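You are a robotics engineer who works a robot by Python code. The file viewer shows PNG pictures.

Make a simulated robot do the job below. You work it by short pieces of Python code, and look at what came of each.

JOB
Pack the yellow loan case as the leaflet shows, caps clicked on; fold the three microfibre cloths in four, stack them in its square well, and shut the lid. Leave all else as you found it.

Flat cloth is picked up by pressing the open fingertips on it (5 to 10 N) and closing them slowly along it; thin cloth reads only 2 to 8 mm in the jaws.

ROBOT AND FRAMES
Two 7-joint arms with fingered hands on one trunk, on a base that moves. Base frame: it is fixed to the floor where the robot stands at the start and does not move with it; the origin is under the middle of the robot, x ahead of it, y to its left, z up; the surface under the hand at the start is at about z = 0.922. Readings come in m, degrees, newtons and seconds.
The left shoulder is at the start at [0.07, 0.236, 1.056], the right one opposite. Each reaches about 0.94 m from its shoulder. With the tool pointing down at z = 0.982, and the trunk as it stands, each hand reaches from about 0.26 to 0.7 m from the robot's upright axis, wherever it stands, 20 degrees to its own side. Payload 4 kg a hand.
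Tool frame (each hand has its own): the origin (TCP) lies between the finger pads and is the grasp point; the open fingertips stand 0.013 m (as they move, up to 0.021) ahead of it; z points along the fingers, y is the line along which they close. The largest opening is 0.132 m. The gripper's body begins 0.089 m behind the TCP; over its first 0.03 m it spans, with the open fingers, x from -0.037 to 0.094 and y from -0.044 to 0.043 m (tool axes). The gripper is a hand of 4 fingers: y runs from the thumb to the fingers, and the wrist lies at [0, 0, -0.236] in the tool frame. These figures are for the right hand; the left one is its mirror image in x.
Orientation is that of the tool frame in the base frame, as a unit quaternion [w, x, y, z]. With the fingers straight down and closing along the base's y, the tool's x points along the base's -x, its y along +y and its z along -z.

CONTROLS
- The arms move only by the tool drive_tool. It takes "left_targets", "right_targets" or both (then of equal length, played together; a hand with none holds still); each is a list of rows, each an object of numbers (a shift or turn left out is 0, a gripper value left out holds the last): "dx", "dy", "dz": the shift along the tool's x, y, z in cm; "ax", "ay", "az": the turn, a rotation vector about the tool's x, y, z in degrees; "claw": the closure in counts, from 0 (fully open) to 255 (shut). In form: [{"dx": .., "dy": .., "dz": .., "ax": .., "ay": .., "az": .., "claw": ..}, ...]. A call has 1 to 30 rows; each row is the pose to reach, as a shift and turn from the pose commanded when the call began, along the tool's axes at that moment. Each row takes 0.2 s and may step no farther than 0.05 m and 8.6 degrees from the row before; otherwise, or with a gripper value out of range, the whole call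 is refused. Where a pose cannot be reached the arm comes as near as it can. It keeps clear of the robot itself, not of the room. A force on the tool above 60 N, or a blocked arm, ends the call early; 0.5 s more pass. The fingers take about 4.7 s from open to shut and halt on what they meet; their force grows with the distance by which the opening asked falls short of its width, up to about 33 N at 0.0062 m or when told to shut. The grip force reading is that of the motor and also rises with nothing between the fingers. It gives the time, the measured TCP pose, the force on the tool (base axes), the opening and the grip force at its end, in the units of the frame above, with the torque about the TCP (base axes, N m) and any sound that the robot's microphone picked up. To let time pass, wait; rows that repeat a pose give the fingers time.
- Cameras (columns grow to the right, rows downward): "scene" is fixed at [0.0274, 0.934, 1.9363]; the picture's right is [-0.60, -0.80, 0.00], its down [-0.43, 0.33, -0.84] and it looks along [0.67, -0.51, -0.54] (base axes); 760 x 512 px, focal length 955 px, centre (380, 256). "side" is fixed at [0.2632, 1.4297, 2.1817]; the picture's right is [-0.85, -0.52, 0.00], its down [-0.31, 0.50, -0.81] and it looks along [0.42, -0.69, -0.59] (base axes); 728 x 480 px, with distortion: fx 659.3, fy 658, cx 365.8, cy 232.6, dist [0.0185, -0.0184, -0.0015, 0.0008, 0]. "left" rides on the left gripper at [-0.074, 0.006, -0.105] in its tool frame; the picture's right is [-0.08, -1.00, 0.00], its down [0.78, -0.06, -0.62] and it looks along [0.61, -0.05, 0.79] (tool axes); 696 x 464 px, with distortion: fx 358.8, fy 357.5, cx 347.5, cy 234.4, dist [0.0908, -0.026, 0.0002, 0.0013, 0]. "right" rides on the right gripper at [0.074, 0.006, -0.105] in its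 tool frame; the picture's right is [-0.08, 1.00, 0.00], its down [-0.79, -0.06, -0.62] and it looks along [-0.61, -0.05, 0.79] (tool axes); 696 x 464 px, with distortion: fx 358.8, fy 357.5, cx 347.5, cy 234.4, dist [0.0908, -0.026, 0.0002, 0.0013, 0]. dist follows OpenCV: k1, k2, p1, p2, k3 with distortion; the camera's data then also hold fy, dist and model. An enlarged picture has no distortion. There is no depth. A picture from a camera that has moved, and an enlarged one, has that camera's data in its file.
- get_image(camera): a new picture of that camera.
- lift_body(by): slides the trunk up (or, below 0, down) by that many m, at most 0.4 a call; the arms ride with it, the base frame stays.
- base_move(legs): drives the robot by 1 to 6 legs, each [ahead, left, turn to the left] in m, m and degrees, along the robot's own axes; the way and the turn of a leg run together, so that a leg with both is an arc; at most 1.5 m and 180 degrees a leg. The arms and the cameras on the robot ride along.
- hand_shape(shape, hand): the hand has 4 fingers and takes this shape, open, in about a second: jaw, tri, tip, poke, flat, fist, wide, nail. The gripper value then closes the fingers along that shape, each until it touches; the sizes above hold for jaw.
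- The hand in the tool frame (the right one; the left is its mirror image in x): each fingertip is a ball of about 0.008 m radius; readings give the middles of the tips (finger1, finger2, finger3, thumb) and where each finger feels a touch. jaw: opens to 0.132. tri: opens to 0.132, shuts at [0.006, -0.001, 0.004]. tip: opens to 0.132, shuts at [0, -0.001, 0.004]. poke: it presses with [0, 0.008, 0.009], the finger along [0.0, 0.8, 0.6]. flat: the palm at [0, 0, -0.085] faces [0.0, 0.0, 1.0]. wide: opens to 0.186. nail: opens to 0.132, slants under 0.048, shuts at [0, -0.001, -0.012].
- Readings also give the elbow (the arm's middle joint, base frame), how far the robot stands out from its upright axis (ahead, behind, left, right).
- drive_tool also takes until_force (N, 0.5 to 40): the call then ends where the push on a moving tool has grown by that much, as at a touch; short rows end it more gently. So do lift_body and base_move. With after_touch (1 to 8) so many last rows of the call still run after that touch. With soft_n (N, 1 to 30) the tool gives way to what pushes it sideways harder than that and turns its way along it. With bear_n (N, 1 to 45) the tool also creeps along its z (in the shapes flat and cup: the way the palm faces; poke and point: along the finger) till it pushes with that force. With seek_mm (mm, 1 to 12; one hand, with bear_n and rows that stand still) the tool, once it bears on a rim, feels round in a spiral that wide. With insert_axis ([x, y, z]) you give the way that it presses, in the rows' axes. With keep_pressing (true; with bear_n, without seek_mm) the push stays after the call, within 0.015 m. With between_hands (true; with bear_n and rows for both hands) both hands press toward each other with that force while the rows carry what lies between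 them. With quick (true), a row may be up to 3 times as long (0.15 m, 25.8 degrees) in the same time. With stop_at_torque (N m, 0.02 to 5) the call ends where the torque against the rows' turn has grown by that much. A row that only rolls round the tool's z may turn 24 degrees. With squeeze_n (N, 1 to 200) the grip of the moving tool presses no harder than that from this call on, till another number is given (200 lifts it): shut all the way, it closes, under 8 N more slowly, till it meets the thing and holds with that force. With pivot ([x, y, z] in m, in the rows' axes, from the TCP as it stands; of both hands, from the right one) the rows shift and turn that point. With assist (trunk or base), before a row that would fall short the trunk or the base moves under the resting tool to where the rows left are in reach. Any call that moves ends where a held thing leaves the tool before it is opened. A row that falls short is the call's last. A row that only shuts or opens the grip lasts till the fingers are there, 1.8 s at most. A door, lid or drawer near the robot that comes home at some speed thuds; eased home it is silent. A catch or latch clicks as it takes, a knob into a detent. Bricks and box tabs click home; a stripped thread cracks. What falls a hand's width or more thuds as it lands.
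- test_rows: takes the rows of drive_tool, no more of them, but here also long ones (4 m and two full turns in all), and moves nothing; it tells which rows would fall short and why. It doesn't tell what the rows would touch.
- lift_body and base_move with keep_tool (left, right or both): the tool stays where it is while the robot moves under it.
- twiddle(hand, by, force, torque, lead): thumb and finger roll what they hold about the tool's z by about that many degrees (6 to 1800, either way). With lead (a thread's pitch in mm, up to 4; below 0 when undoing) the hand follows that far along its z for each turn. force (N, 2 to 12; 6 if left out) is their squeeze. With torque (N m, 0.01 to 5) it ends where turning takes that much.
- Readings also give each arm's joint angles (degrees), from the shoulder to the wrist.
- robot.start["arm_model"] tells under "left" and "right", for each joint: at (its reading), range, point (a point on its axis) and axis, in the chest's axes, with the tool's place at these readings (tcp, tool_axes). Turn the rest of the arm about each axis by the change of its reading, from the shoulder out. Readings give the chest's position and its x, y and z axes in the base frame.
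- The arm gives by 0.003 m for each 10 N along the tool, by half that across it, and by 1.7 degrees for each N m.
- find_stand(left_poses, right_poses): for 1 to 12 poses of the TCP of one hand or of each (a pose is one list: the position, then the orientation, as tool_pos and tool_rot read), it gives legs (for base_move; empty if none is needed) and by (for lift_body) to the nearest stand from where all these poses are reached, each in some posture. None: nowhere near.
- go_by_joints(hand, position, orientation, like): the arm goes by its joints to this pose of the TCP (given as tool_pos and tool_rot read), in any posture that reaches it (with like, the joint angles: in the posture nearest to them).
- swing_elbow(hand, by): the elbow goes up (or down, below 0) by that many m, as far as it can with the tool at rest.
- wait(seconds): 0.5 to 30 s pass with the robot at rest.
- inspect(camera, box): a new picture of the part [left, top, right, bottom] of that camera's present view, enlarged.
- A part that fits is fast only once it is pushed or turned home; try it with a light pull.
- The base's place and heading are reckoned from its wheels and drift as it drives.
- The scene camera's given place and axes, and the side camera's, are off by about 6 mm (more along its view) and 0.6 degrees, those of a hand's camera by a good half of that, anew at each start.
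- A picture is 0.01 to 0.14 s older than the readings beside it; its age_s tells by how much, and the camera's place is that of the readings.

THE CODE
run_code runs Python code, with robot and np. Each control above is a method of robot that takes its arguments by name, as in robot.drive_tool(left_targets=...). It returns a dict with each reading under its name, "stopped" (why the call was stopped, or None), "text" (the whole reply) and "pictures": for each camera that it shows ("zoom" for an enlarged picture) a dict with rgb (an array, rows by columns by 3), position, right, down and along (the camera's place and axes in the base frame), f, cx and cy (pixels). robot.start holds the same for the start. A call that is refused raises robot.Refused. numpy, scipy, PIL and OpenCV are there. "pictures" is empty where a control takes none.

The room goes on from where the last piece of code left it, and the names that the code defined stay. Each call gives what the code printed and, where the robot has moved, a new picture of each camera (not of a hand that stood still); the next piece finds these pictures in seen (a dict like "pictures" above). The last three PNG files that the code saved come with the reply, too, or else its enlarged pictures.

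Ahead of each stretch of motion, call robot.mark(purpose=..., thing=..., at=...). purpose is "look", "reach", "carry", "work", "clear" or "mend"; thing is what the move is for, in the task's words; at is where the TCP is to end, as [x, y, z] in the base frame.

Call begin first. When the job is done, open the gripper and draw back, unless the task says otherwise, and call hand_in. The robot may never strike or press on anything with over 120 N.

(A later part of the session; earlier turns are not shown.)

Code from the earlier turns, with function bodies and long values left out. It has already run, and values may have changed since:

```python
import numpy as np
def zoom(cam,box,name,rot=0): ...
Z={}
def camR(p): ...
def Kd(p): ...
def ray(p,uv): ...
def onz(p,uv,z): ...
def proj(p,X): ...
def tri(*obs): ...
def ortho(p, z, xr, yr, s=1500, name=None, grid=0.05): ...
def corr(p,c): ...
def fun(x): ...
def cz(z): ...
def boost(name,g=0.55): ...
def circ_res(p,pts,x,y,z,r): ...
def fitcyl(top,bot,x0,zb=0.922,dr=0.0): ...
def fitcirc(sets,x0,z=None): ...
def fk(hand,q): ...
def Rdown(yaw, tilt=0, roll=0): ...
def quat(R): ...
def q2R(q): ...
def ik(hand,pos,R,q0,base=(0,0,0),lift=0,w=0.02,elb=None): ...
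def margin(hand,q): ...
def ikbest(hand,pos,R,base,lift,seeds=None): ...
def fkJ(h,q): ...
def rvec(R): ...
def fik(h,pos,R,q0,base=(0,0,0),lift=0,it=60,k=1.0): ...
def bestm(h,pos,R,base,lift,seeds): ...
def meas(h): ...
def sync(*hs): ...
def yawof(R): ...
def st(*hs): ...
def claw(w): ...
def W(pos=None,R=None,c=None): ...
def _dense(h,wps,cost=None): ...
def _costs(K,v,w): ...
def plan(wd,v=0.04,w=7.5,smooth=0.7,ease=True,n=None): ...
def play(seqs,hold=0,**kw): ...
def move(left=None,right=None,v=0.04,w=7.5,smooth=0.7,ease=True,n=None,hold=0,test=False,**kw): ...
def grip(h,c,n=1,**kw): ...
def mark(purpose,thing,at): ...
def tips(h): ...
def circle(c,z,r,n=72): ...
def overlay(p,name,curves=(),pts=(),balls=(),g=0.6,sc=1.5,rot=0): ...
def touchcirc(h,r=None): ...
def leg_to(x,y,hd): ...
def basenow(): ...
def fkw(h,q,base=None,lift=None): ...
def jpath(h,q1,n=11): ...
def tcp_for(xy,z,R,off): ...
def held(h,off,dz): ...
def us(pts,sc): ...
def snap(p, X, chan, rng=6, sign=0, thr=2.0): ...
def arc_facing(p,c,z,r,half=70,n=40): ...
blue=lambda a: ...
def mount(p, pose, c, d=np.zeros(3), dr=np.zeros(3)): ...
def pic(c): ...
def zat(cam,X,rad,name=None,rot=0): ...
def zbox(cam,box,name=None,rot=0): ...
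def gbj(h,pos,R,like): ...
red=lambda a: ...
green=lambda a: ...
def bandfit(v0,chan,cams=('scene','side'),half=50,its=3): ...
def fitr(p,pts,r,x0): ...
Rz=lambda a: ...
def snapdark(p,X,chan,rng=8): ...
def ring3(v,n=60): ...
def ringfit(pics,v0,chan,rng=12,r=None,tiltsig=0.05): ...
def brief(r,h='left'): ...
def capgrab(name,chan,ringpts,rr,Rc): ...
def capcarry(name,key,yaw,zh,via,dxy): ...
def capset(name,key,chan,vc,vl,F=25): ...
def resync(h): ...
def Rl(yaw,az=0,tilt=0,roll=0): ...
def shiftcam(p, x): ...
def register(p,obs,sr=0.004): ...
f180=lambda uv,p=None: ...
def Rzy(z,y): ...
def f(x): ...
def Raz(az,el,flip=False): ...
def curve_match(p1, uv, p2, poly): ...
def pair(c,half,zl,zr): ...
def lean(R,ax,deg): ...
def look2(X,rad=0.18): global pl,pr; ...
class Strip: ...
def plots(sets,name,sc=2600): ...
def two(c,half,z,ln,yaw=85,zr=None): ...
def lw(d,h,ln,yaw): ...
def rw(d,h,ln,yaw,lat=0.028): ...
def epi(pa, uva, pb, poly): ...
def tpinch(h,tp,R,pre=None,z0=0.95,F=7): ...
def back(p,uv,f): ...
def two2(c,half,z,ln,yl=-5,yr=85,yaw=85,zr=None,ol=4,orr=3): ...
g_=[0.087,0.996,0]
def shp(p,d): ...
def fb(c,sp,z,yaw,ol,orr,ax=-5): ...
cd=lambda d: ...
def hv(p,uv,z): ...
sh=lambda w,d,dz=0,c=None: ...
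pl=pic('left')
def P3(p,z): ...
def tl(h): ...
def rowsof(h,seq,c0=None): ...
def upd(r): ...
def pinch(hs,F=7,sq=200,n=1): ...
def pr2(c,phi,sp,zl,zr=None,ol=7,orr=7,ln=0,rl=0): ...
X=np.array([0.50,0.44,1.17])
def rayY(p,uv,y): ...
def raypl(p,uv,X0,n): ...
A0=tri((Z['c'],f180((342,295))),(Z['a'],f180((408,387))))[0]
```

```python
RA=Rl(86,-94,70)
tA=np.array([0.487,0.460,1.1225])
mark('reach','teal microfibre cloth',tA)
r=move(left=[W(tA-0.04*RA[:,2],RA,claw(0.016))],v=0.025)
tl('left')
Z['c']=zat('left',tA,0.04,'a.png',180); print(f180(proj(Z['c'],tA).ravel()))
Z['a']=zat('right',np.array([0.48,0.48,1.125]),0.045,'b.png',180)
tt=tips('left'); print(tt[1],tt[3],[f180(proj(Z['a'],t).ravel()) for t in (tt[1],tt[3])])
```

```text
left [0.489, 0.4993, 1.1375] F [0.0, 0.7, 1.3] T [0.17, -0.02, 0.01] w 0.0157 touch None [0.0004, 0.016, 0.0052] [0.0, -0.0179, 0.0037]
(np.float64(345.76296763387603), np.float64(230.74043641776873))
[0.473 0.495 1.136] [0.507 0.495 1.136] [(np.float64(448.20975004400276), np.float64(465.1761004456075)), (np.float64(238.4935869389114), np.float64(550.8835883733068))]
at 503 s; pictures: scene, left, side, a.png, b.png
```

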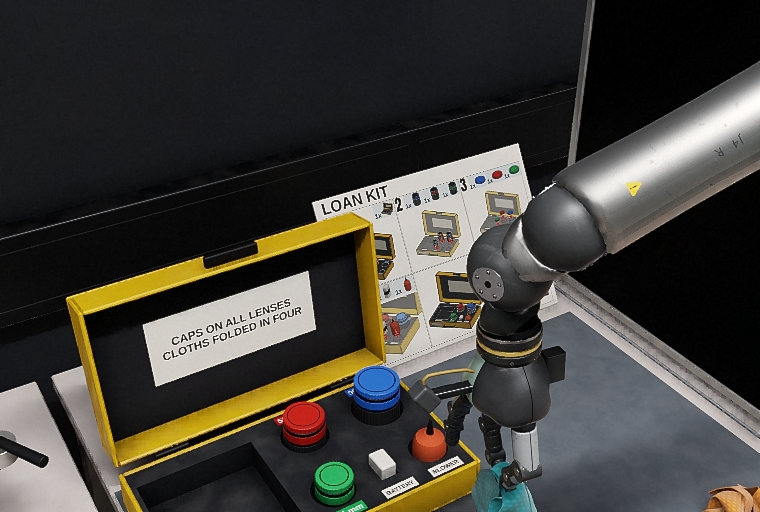

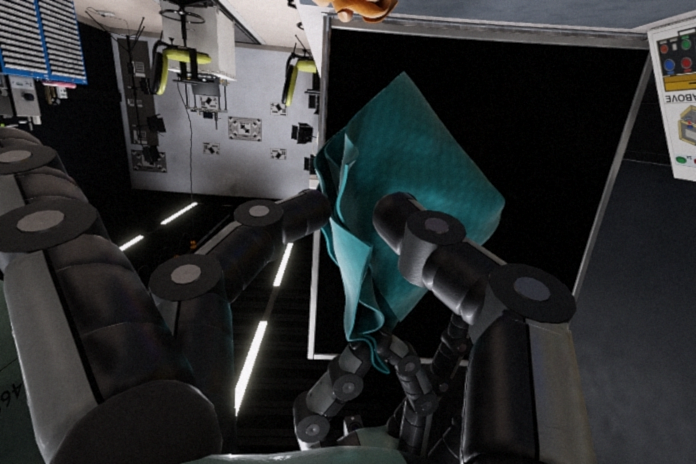

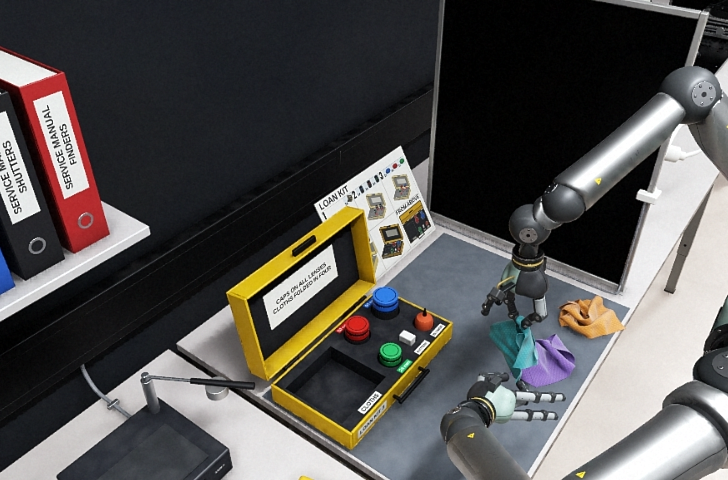

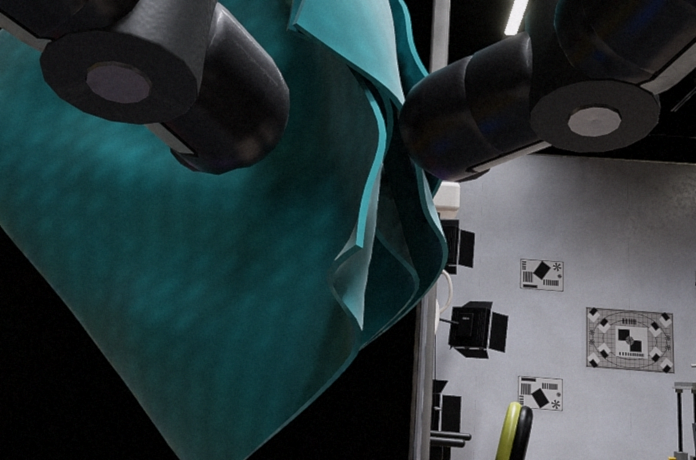

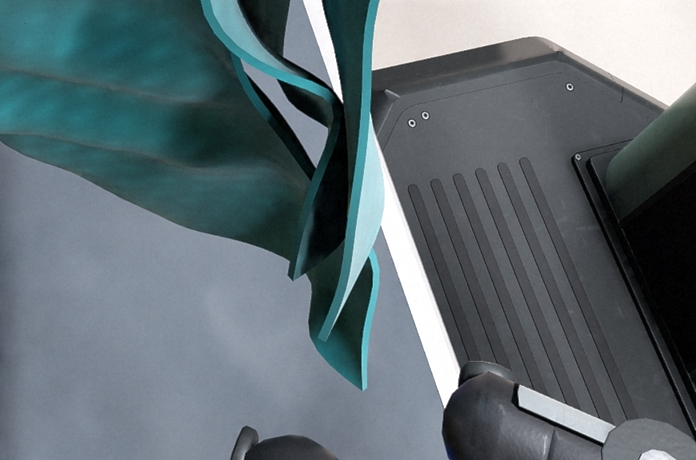

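```python
for y in (0.478,0.485,0.49): print(rayY(Z['c'],f180((360,247)),y))
tA=np.array([0.486,0.4675,1.1235])
r=move(left=[W(tA,RA,claw(0.014))],v=0.015)
zat('left',tA,0.04,'a.png',180)
r=grip('left',255); tl('left'); print(r['stopped'])
zat('left',tA,0.04,'b.png',180)
zat('right',np.array([0.48,0.47,1.125]),0.045,'c.png',180)
```

```text
[0.485 0.478 1.118]
[0.485 0.485 1.117]
[0.485 0.49  1.116]
left [0.4861, 0.4689, 1.1245] F [0.1, 0.6, 1.3] T [0.17, -0.03, 0.01] w 0.0 touch None [-0.0009, 0.0087, 0.0059] [-0.0001, -0.0086, 0.0048]
None
at 506 s; pictures: scene, left, side, a.png, b.png, c.png
```

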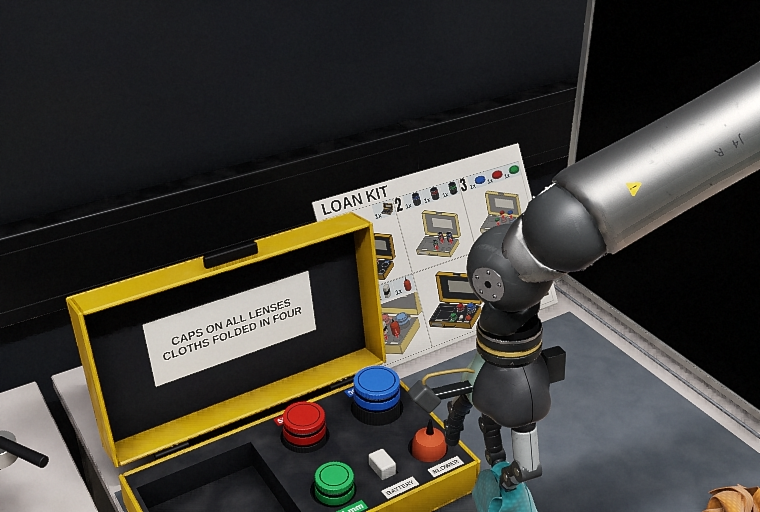

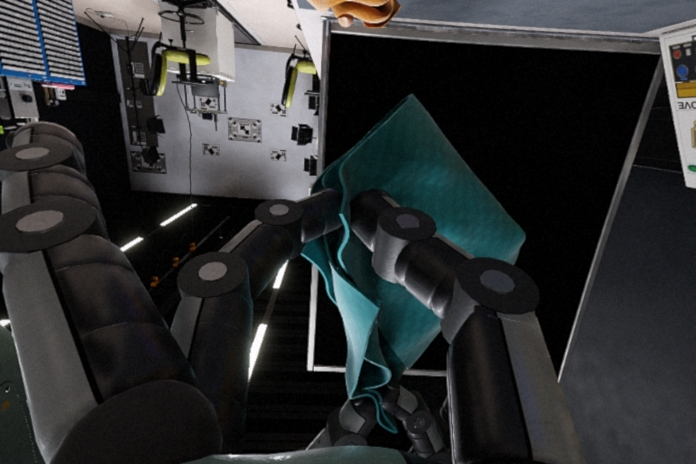

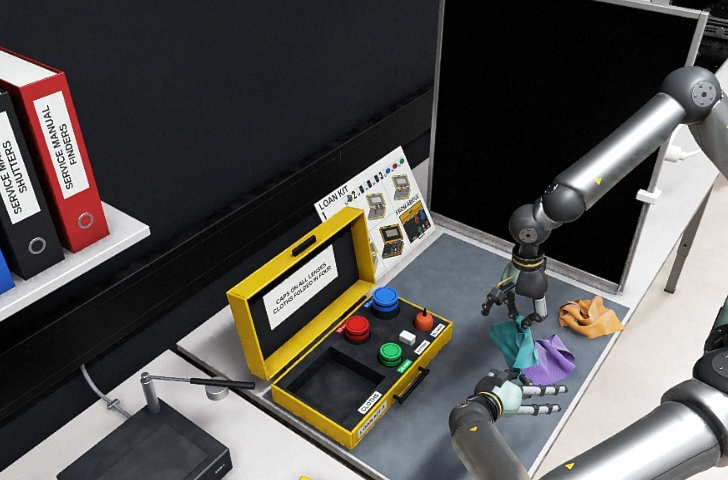

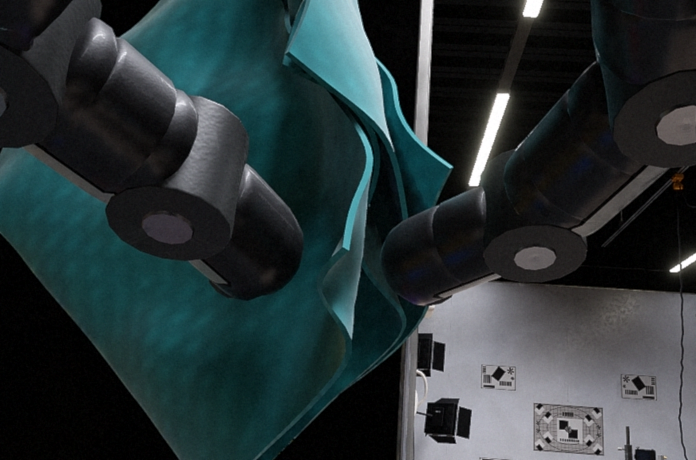

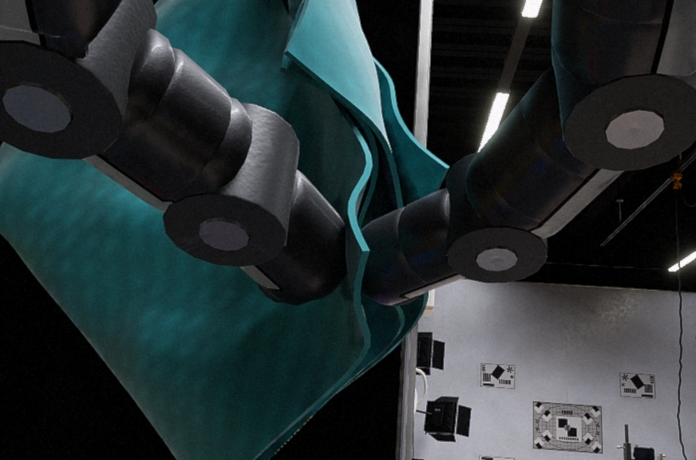

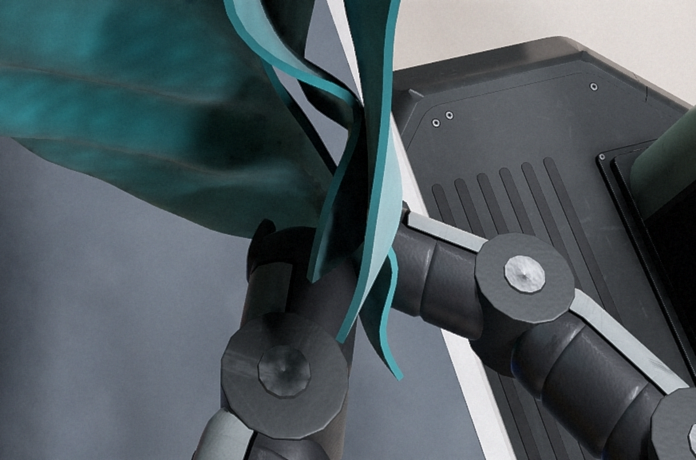

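```python
Lp=[W([0.49,0.52,1.15],Rl(85,-95,55)),W([0.50,0.55,1.22],Rl(85,-95,28)),W([0.50,0.52,1.285],lean(Rl(85,-95,0),g_,4))]
Rp=[W([0.50,0.38,1.23],Rl(205,85,4)),W([0.495,0.36,1.175],Rl(145,85,20)),W([0.49,0.40,1.11],Rl(85,85,55))]
t=move(left=Lp,right=Rp,v=0.025,test=True)
if 'every row' in t['text']:
    mark('mend','teal microfibre cloth',Lp[-1][0])
    r=move(left=Lp,right=Rp,v=0.025)
    tl('right')
    r=grip('right',claw(0.03))
    r=move(right=[W([0.487,0.355,1.125],Rl(85,85,62))],v=0.025)
    upd(robot.wait(seconds=2.5))
    tl('left');tl('right')
    look2(np.array([0.50,0.50,1.13]),0.17)
```

```text
26 rows: every row is in reach
left fingertips at the last pose, as now bent (base frame): [[0.412, 0.552, 1.295], [0.491, 0.522, 1.281], [0.407, 0.506, 1.297], [0.508, 0.521, 1.281]]
right fingertips at the last pose, as now bent (base frame): [[0.412, 0.397, 1.089], [0.483, 0.406, 1.106], [0.413, 0.423, 1.126], [0.496, 0.401, 1.109]]
right [0.4892, 0.4009, 1.1103] F [0.0, 0.6, 0.5] T [-0.1, 0.08, 0.17] w 0.0 touch None [0.0, 0.0083, 0.0072] [0.0, -0.0051, 0.0021]
left [0.5002, 0.5214, 1.2857] F [0.1, -0.2, 0.7] T [0.02, 0.0, 0.0] w 0.0 touch None [-0.0009, 0.0087, 0.0059] [-0.0001, -0.0086, 0.0048]
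right [0.4859, 0.3546, 1.125] F [0.0, 0.5, 0.6] T [-0.11, 0.11, 0.17] w 0.0308 touch None [0.0001, 0.0237, 0.0053] [-0.0001, -0.0257, 0.0038]
at 518 s; pictures: scene, right, left, side, s2.png, l.png, r.png
```

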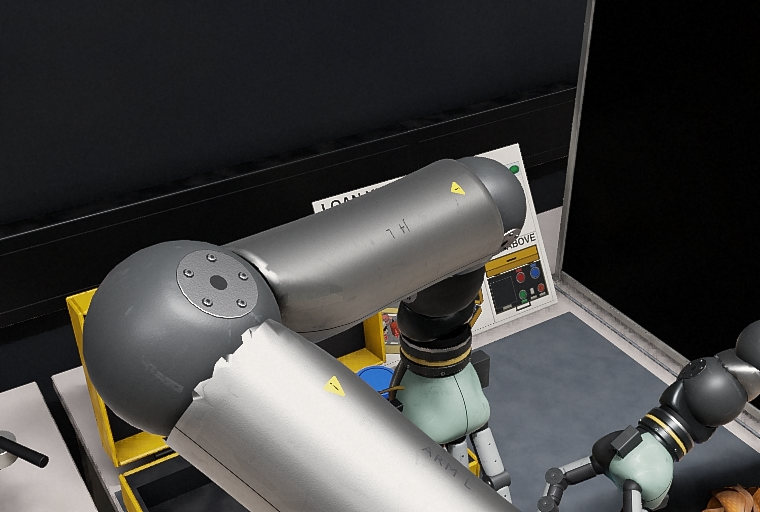

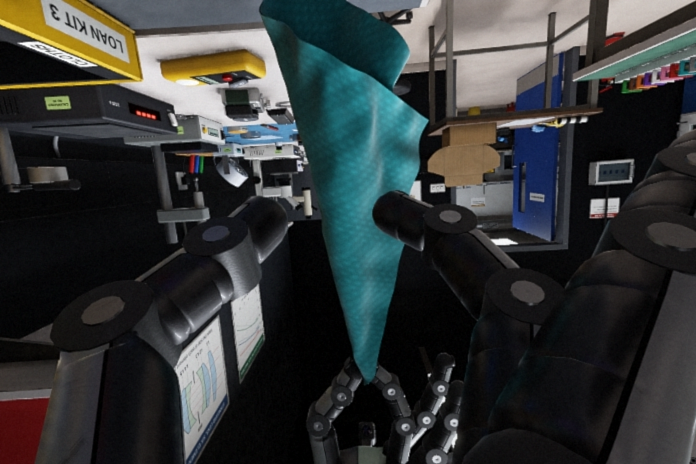

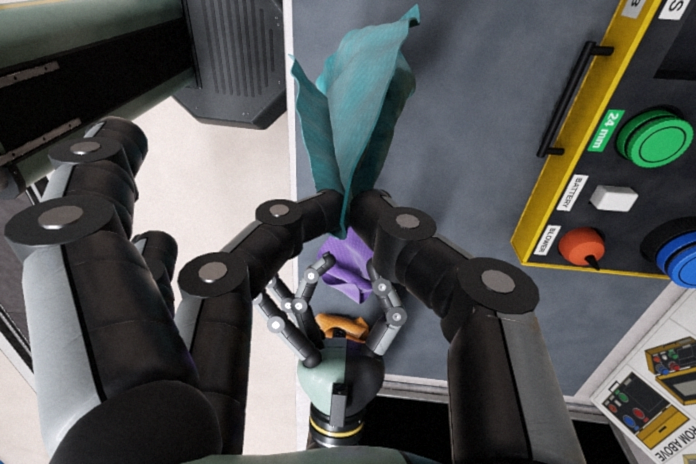

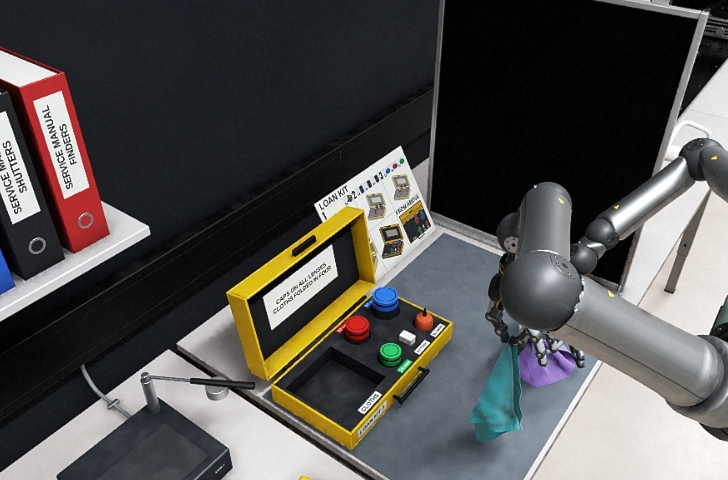

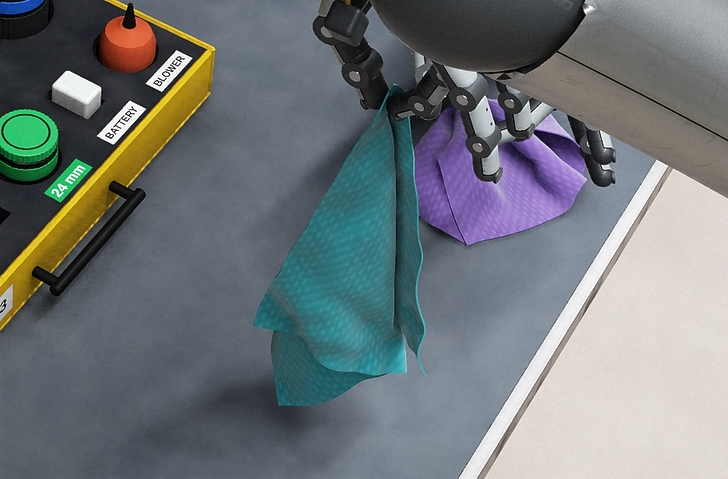

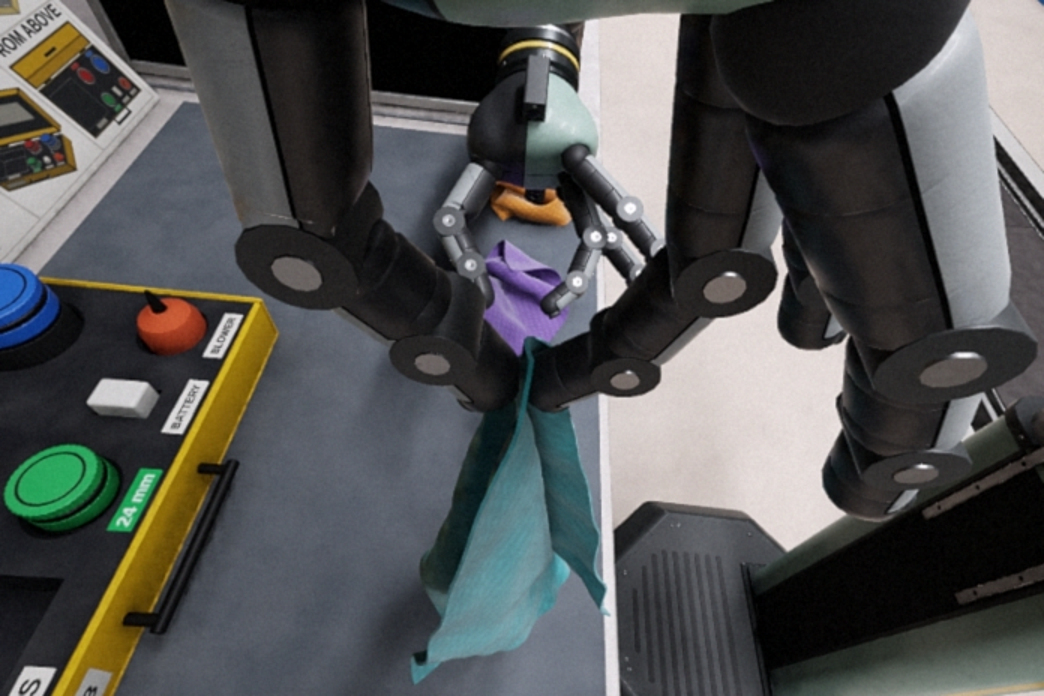

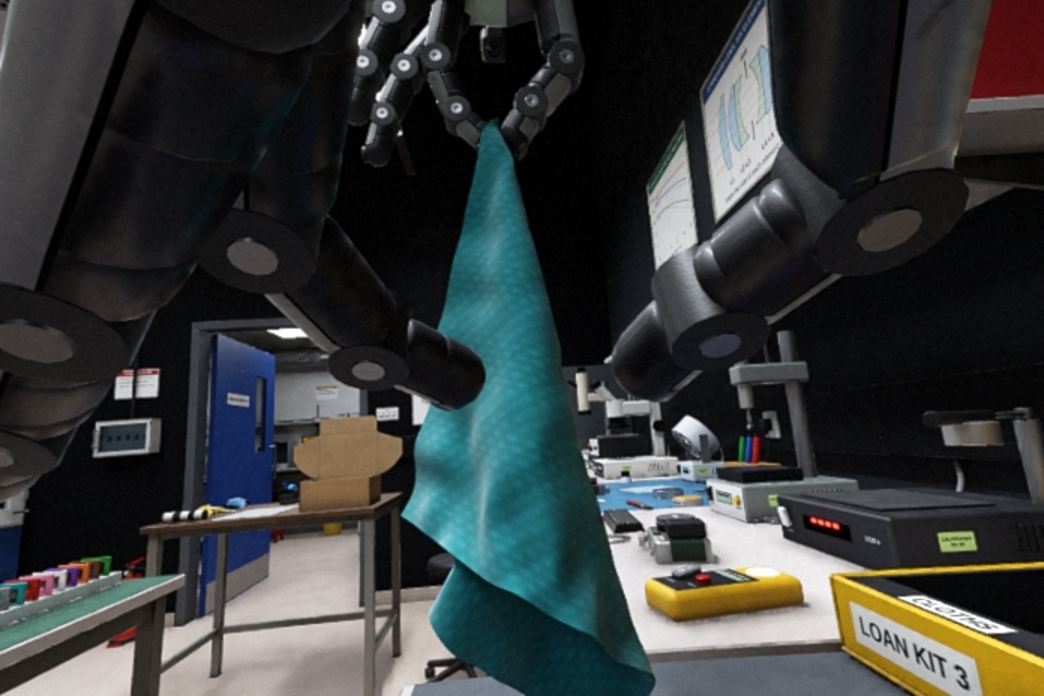

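```python
hu=lambda uv:(695-uv[0]/1.5,463-uv[1]/1.5)
Cc=tri((pl,hu((607,615))),(Z['s2'],(426,374))); print('C',Cc)
Bc=tri((pl,hu((415,682))),(Z['s2'],(254,324))); print('B',Bc)
Z['c']=zat('left',Cc[0],0.05,'a.png',180)
Z['s']=zat('side',Cc[0],0.06,'b.png')
print(onz(pl,hu((570,560)),1.07),onz(pl,hu((590,590)),1.065), meas('left')[0])
```

```text
C (array([0.435, 0.533, 1.067]), array([0.001, 0.001]))
B (array([0.54 , 0.566, 1.084]), array([0.006, 0.006]))
[0.455 0.506 1.07 ] [0.443 0.52  1.065] [0.5   0.521 1.286]
at 521 s; pictures: a.png, b.png
```

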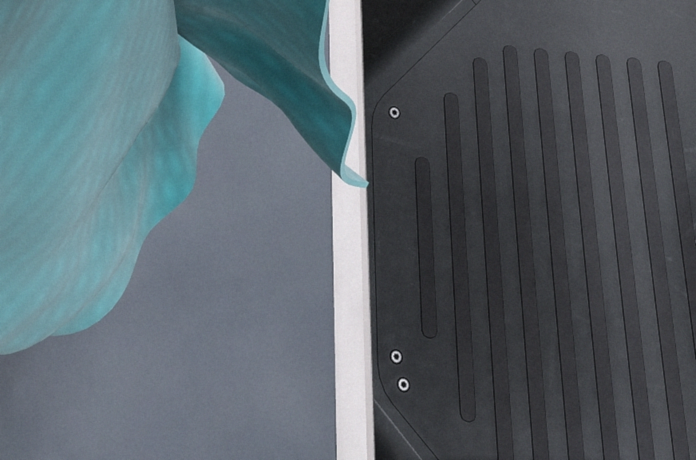

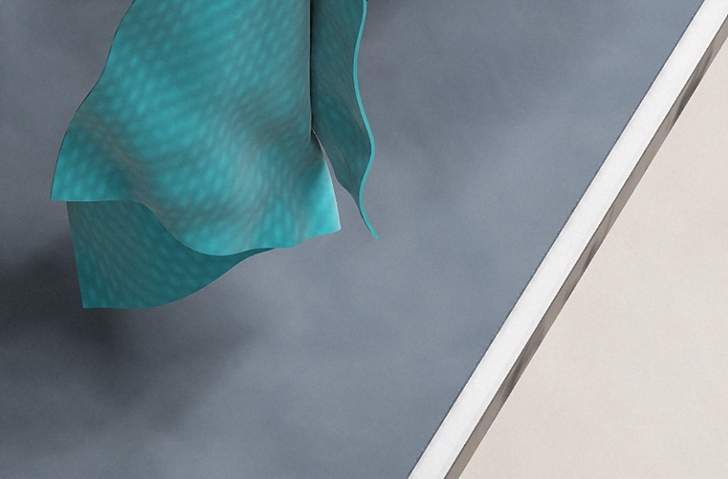

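```python
Lp=[W([0.50,0.52,1.285],lean(Rl(85+125*k,-95,0),g_,4)) for k in (0.5,1.0)]
RC=Rl(76,76,65)
Rp=[W([0.507,0.40,1.105],RC,claw(0.026))]
mark('reach','teal microfibre cloth',[0.525,0.475,1.08])
r=move(left=Lp,right=Rp,v=0.025,w=6.5)
upd(robot.wait(seconds=2.5))
tl('left');tl('right')
X=np.array([0.524,0.465,1.075])
Z['c']=zat('left',X,0.06,'a.png',180)
Z['a']=zat('right',X,0.05,'b.png',180)
Z['s']=zat('side',X,0.08,'c.png')
```

```text
left [0.4999, 0.5212, 1.2864] F [0.4, -0.1, 1.1] T [0.0, 0.05, -0.01] w 0.0 touch None [-0.0009, 0.0087, 0.0059] [-0.0001, -0.0086, 0.0048]
right [0.5059, 0.3999, 1.1049] F [0.0, 0.5, 0.5] T [-0.08, 0.12, 0.15] w 0.0266 touch None [0.0006, 0.0222, 0.0061] [-0.0002, -0.0223, 0.0044]
at 528 s; pictures: scene, right, left, side, a.png, b.png, c.png
```

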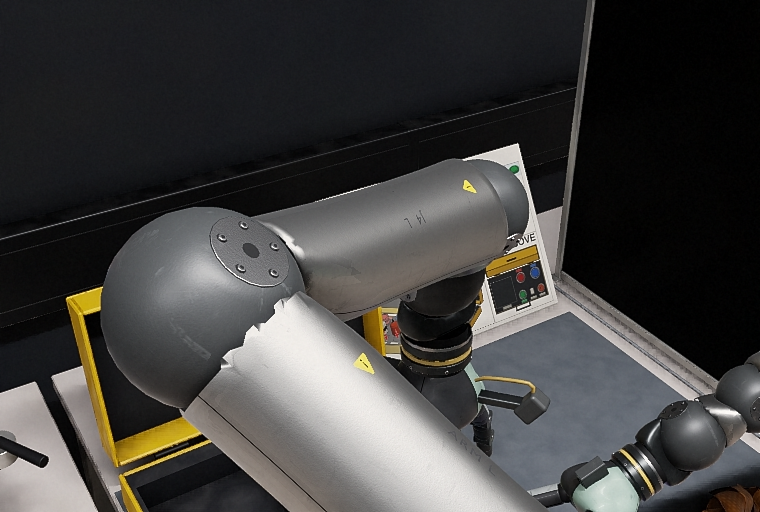

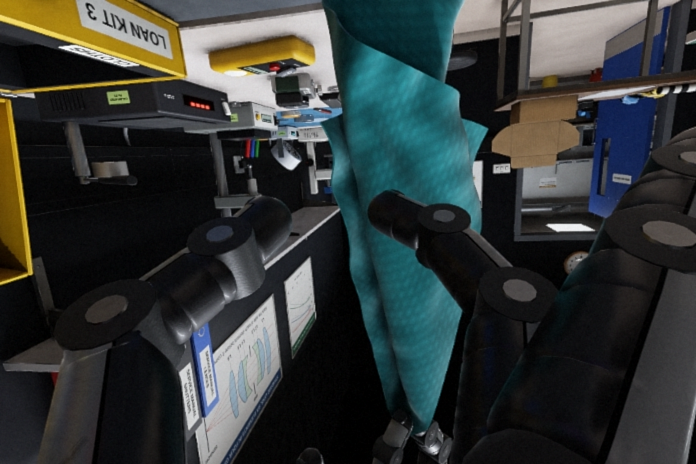

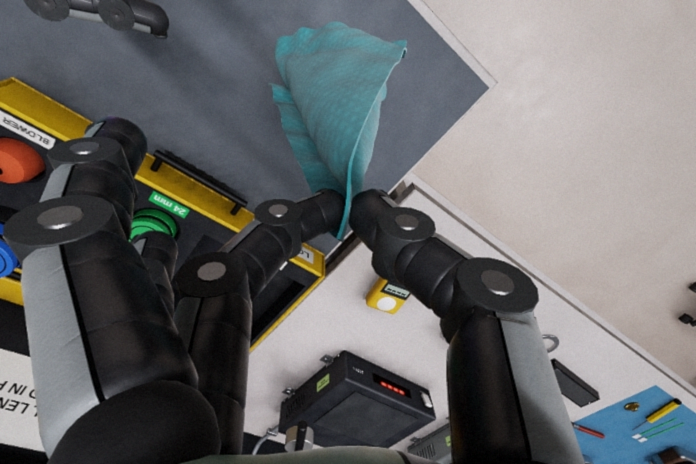

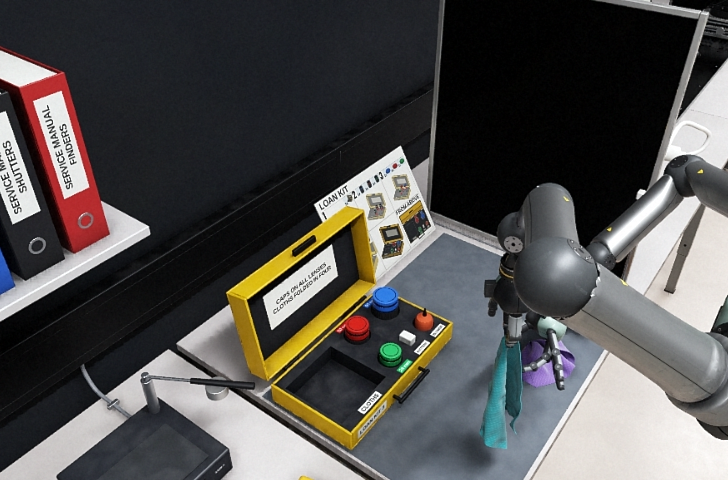

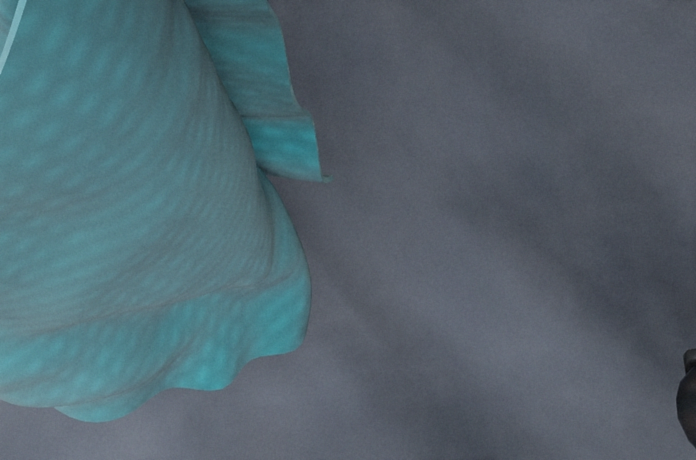

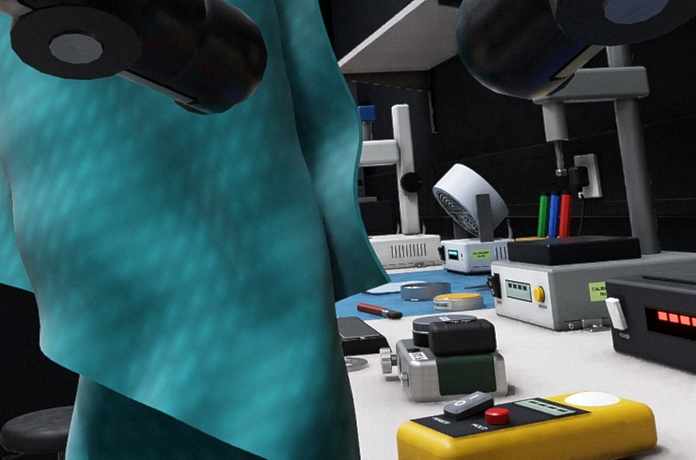

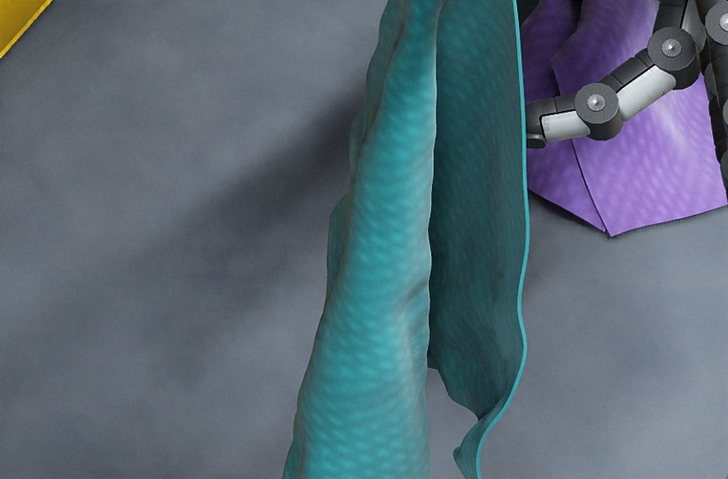

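```python
print(tri((Z['c'],f180((328,180))),(Z['a'],f180((390,285)))))
upd(robot.wait(seconds=1.5))
X=np.array([0.52,0.485,1.075])
Z['c']=zat('left',X,0.06,'a.png',180)
Z['a']=zat('right',X,0.05,'b.png',180)
```

```text
(array([0.536, 0.474, 1.063]), array([0., 0.]))
at 532 s; pictures: scene, side, a.png, b.png
```

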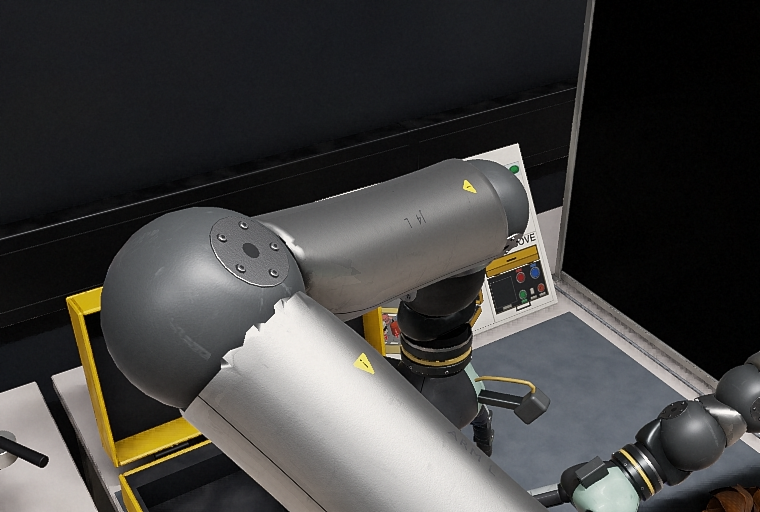

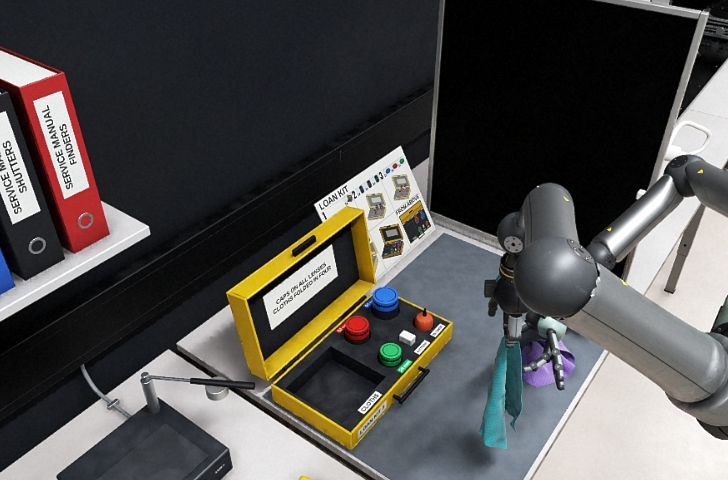

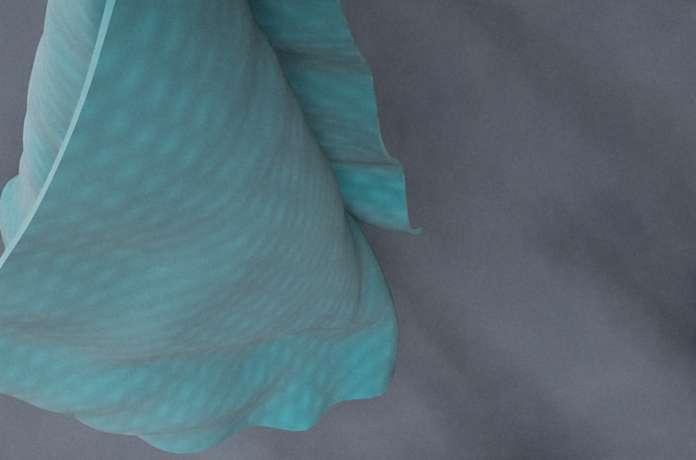

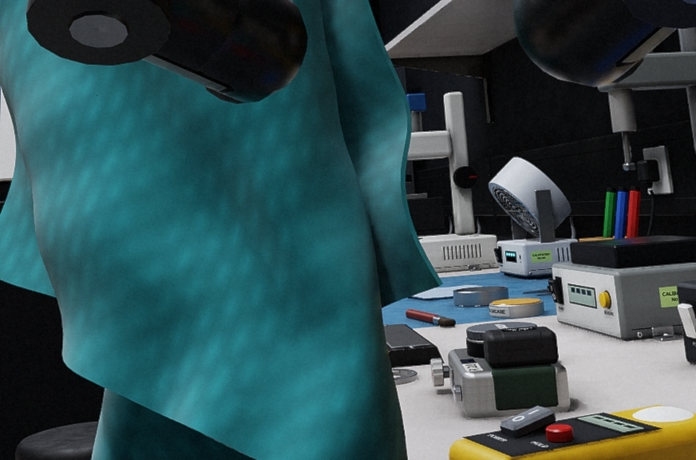

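```python
print(tri((Z['c'],f180((420,232))),(Z['a'],f180((440,285)))))
for uv in [(420,250),(405,210),(408,150),(408,110),(390,60)]:
    print('AC',uv,epi(Z['a'],uv,Z['c'],[(420,232),(408,225),(403,168),(380,145),(372,75),(345,0)]))
for uv in [(415,295),(400,301),(385,307)]:
    print('CD',uv,epi(Z['a'],uv,Z['c'],[(420,232),(385,228),(345,210)]))
for uv in [(345,210),(385,280),(398,350)]:
    print('body',uv,[onz(Z['c'],f180(uv),zz).round(3).tolist() for zz in (1.03,1.07)])
for uv in [(355,180),(380,290),(395,380)]:
    print('body r',uv,[rayY(Z['a'],f180(uv),y).round(3).tolist() for y in (0.46,0.48)])
print(Z['c']['position'],Z['a']['position'])
```

```text
(array([0.534, 0.471, 1.064]), array([0.001, 0.001]))
AC (420, 250) (array([0.533, 0.476, 1.071]), np.float64(2.7193678083107075e-05))
AC (405, 210) (array([0.53 , 0.476, 1.079]), np.float64(0.00011283601733063606))
AC (408, 150) (array([0.533, 0.48 , 1.091]), np.float64(3.3168176158983883e-06))
AC (408, 110) (array([0.537, 0.49 , 1.1  ]), np.float64(0.00011436529311122029))
AC (390, 60) (array([0.534, 0.49 , 1.112]), np.float64(7.194813340639157e-05))
CD (415, 295) (array([0.531, 0.476, 1.062]), np.float64(0.00013579525212766908))
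CD (400, 301) (array([0.529, 0.481, 1.061]), np.float64(3.673552758137691e-05))
CD (385, 307) (array([0.528, 0.488, 1.059]), np.float64(7.054330415141085e-05))
body (345, 210) [[0.536, 0.49, 1.03], [0.525, 0.489, 1.07]]
body (385, 280) [[0.526, 0.473, 1.03], [0.517, 0.474, 1.07]]
body (398, 350) [[0.513, 0.463, 1.03], [0.506, 0.464, 1.07]]
body r (355, 180) [[0.515, 0.46, 1.085], [0.521, 0.48, 1.085]]
body r (380, 290) [[0.519, 0.46, 1.065], [0.525, 0.48, 1.063]]
body r (395, 380) [[0.521, 0.46, 1.05], [0.527, 0.48, 1.046]]
[0.442 0.476 1.397] [0.465 0.281 1.08 ]
at 532 s; pictures: none, as the robot has not moved
```

```python
RC=Rl(76,76,68)
e0=np.array([0.532,0.474,1.077])
tC=e0+RC[:,2]*0.011-RC[:,1]*0.003+np.array([0,0,0.005])
print(tC)
r=move(right=[W(tC-0.035*RC[:,2],RC,claw(0.015)),W(tC,RC,claw(0.014))],v=0.014)
tl('right')
Z['a']=zat('right',tC,0.04,'b.png',180)
Z['c']=zat('left',tC,0.05,'a.png',180)
```

```text
[0.537 0.483 1.078]
right [0.5364, 0.4834, 1.0778] F [-0.4, 0.4, 0.8] T [-0.11, 0.11, 0.1] w 0.0146 touch None [-0.0002, 0.0155, 0.0051] [-0.0002, -0.0171, 0.0034]
at 538 s; pictures: scene, right, side, b.png, a.png
```

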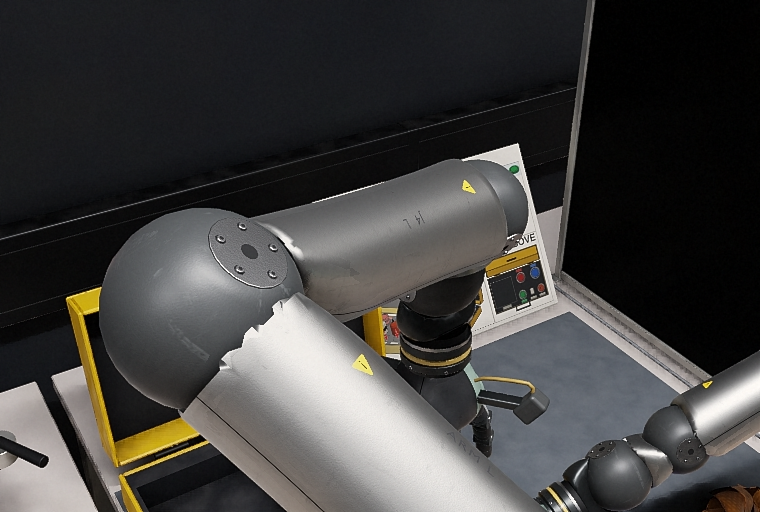

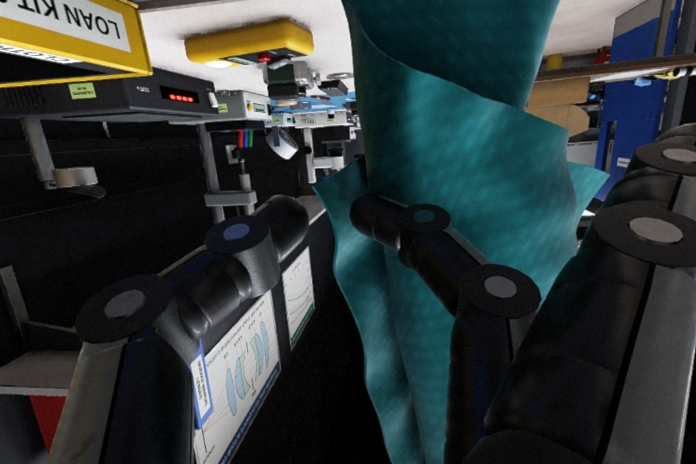

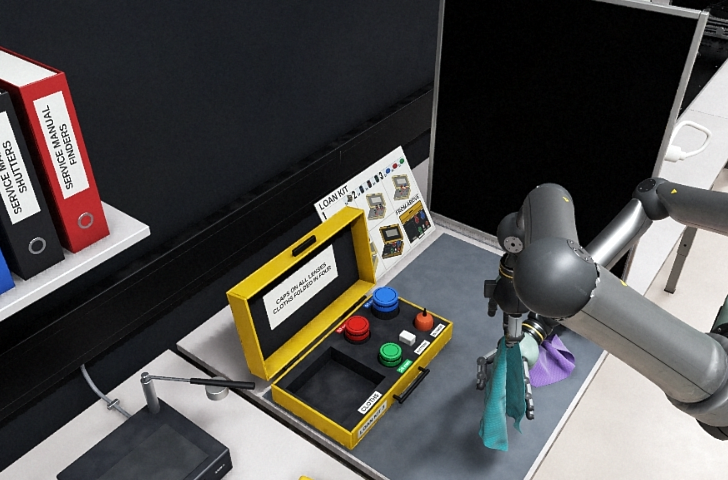

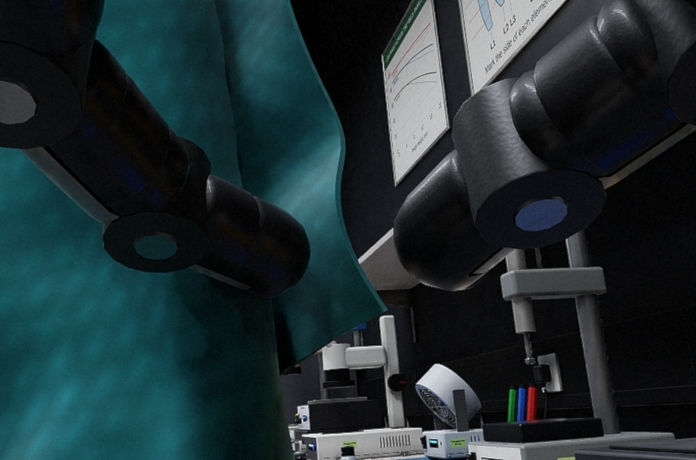

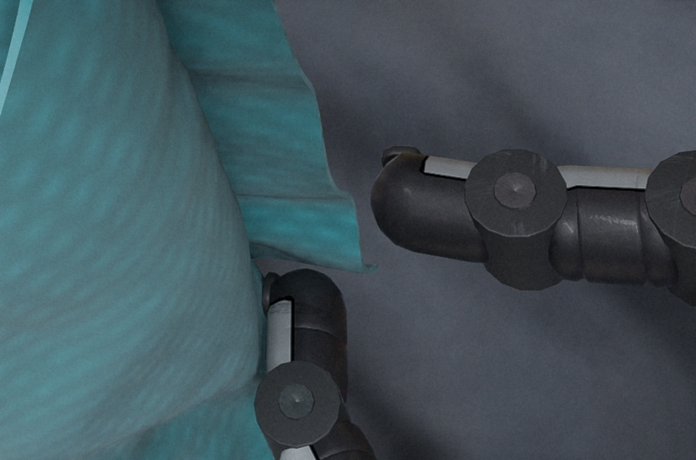

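```python
print(tri((Z['c'],f180((377,266))),(Z['a'],f180((386,308)))))
tC2=tC+RC[:,2]*0.012+np.array([0,0,0.005])+RC[:,1]*0.001
r=move(right=[W(tC2,RC)],v=0.008)
tl('right')
Z['a']=zat('right',tC2,0.04,'b.png',180)
Z['c']=zat('left',tC2,0.05,'a.png',180)
```

```text
(array([0.54 , 0.475, 1.063]), array([0., 0.]))
right [0.5392, 0.4942, 1.0784] F [-0.1, 0.6, 0.5] T [-0.08, 0.11, 0.13] w 0.0146 touch None [-0.0002, 0.0155, 0.0051] [-0.0002, -0.0171, 0.0034]
at 541 s; pictures: scene, right, side, b.png, a.png
```

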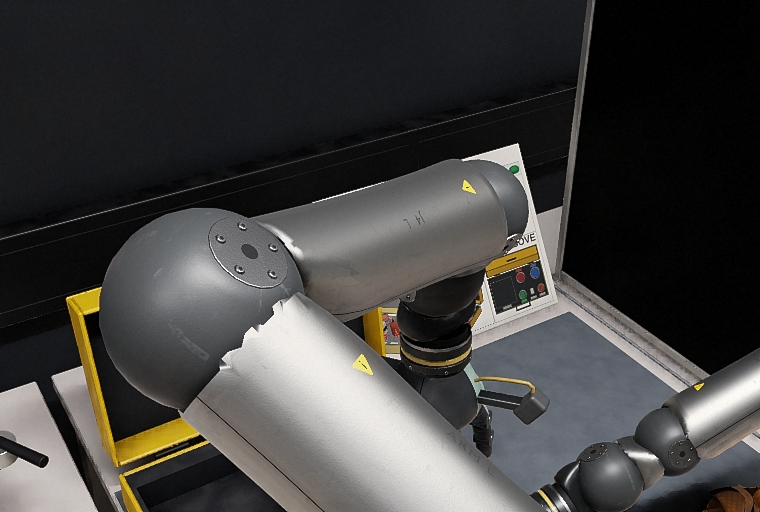

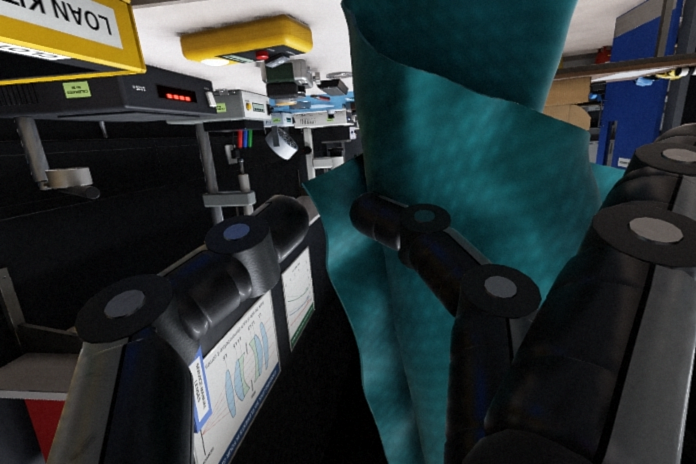

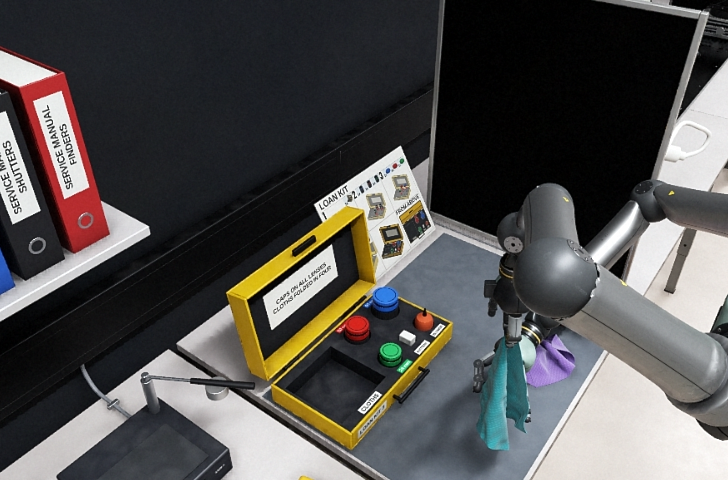

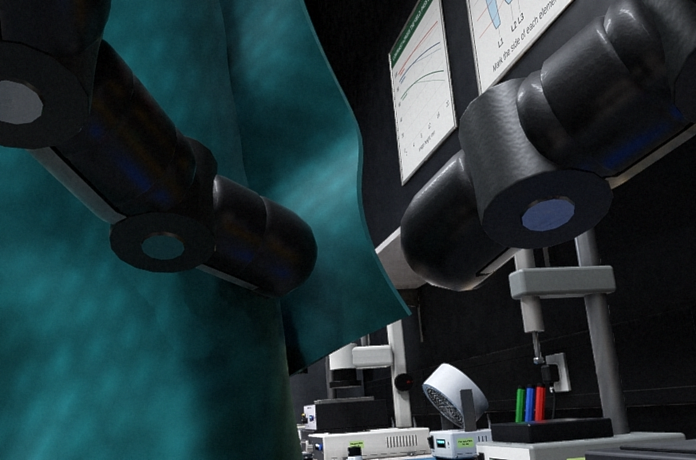

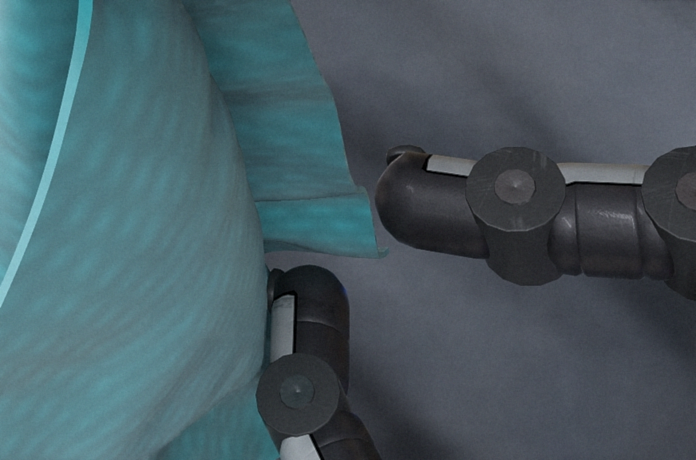

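```python
p,R=meas('right')
ft=p+R@np.array([0,0.0155,0.005])
def atf(R,w,ft): return ft-R@np.array([0,w/2+0.008,0.005])
R1=Rl(86,86,68); R2=Rl(112,112,66)
Rp=[W(atf(R1,0.028,ft),R1,claw(0.028)),W(atf(R2,0.026,ft+[0,0,0.001]),R2,claw(0.026))]
t=move(right=Rp,v=0.008,w=5,test=True)
if 'every row' in t['text']:
    r=move(right=Rp,v=0.008,w=5,smooth=0.3)
    tl('right')
    Z['a']=zat('right',tC2,0.04,'b.png',180)
    Z['c']=zat('left',tC2,0.05,'a.png',180)
```

```text
9 rows: every row is in reach
right fingertips at the last pose, as now bent (base frame): [[0.461, 0.453, 1.062], [0.53, 0.505, 1.077], [0.452, 0.467, 1.105], [0.561, 0.515, 1.078]]
right [0.5465, 0.5064, 1.079] F [-0.4, 0.8, 0.7] T [-0.11, 0.05, 0.18] w 0.0266 touch None [-0.0003, 0.0224, 0.0057] [-0.0006, -0.0238, 0.0033]
at 545 s; pictures: scene, right, side, b.png, a.png
```

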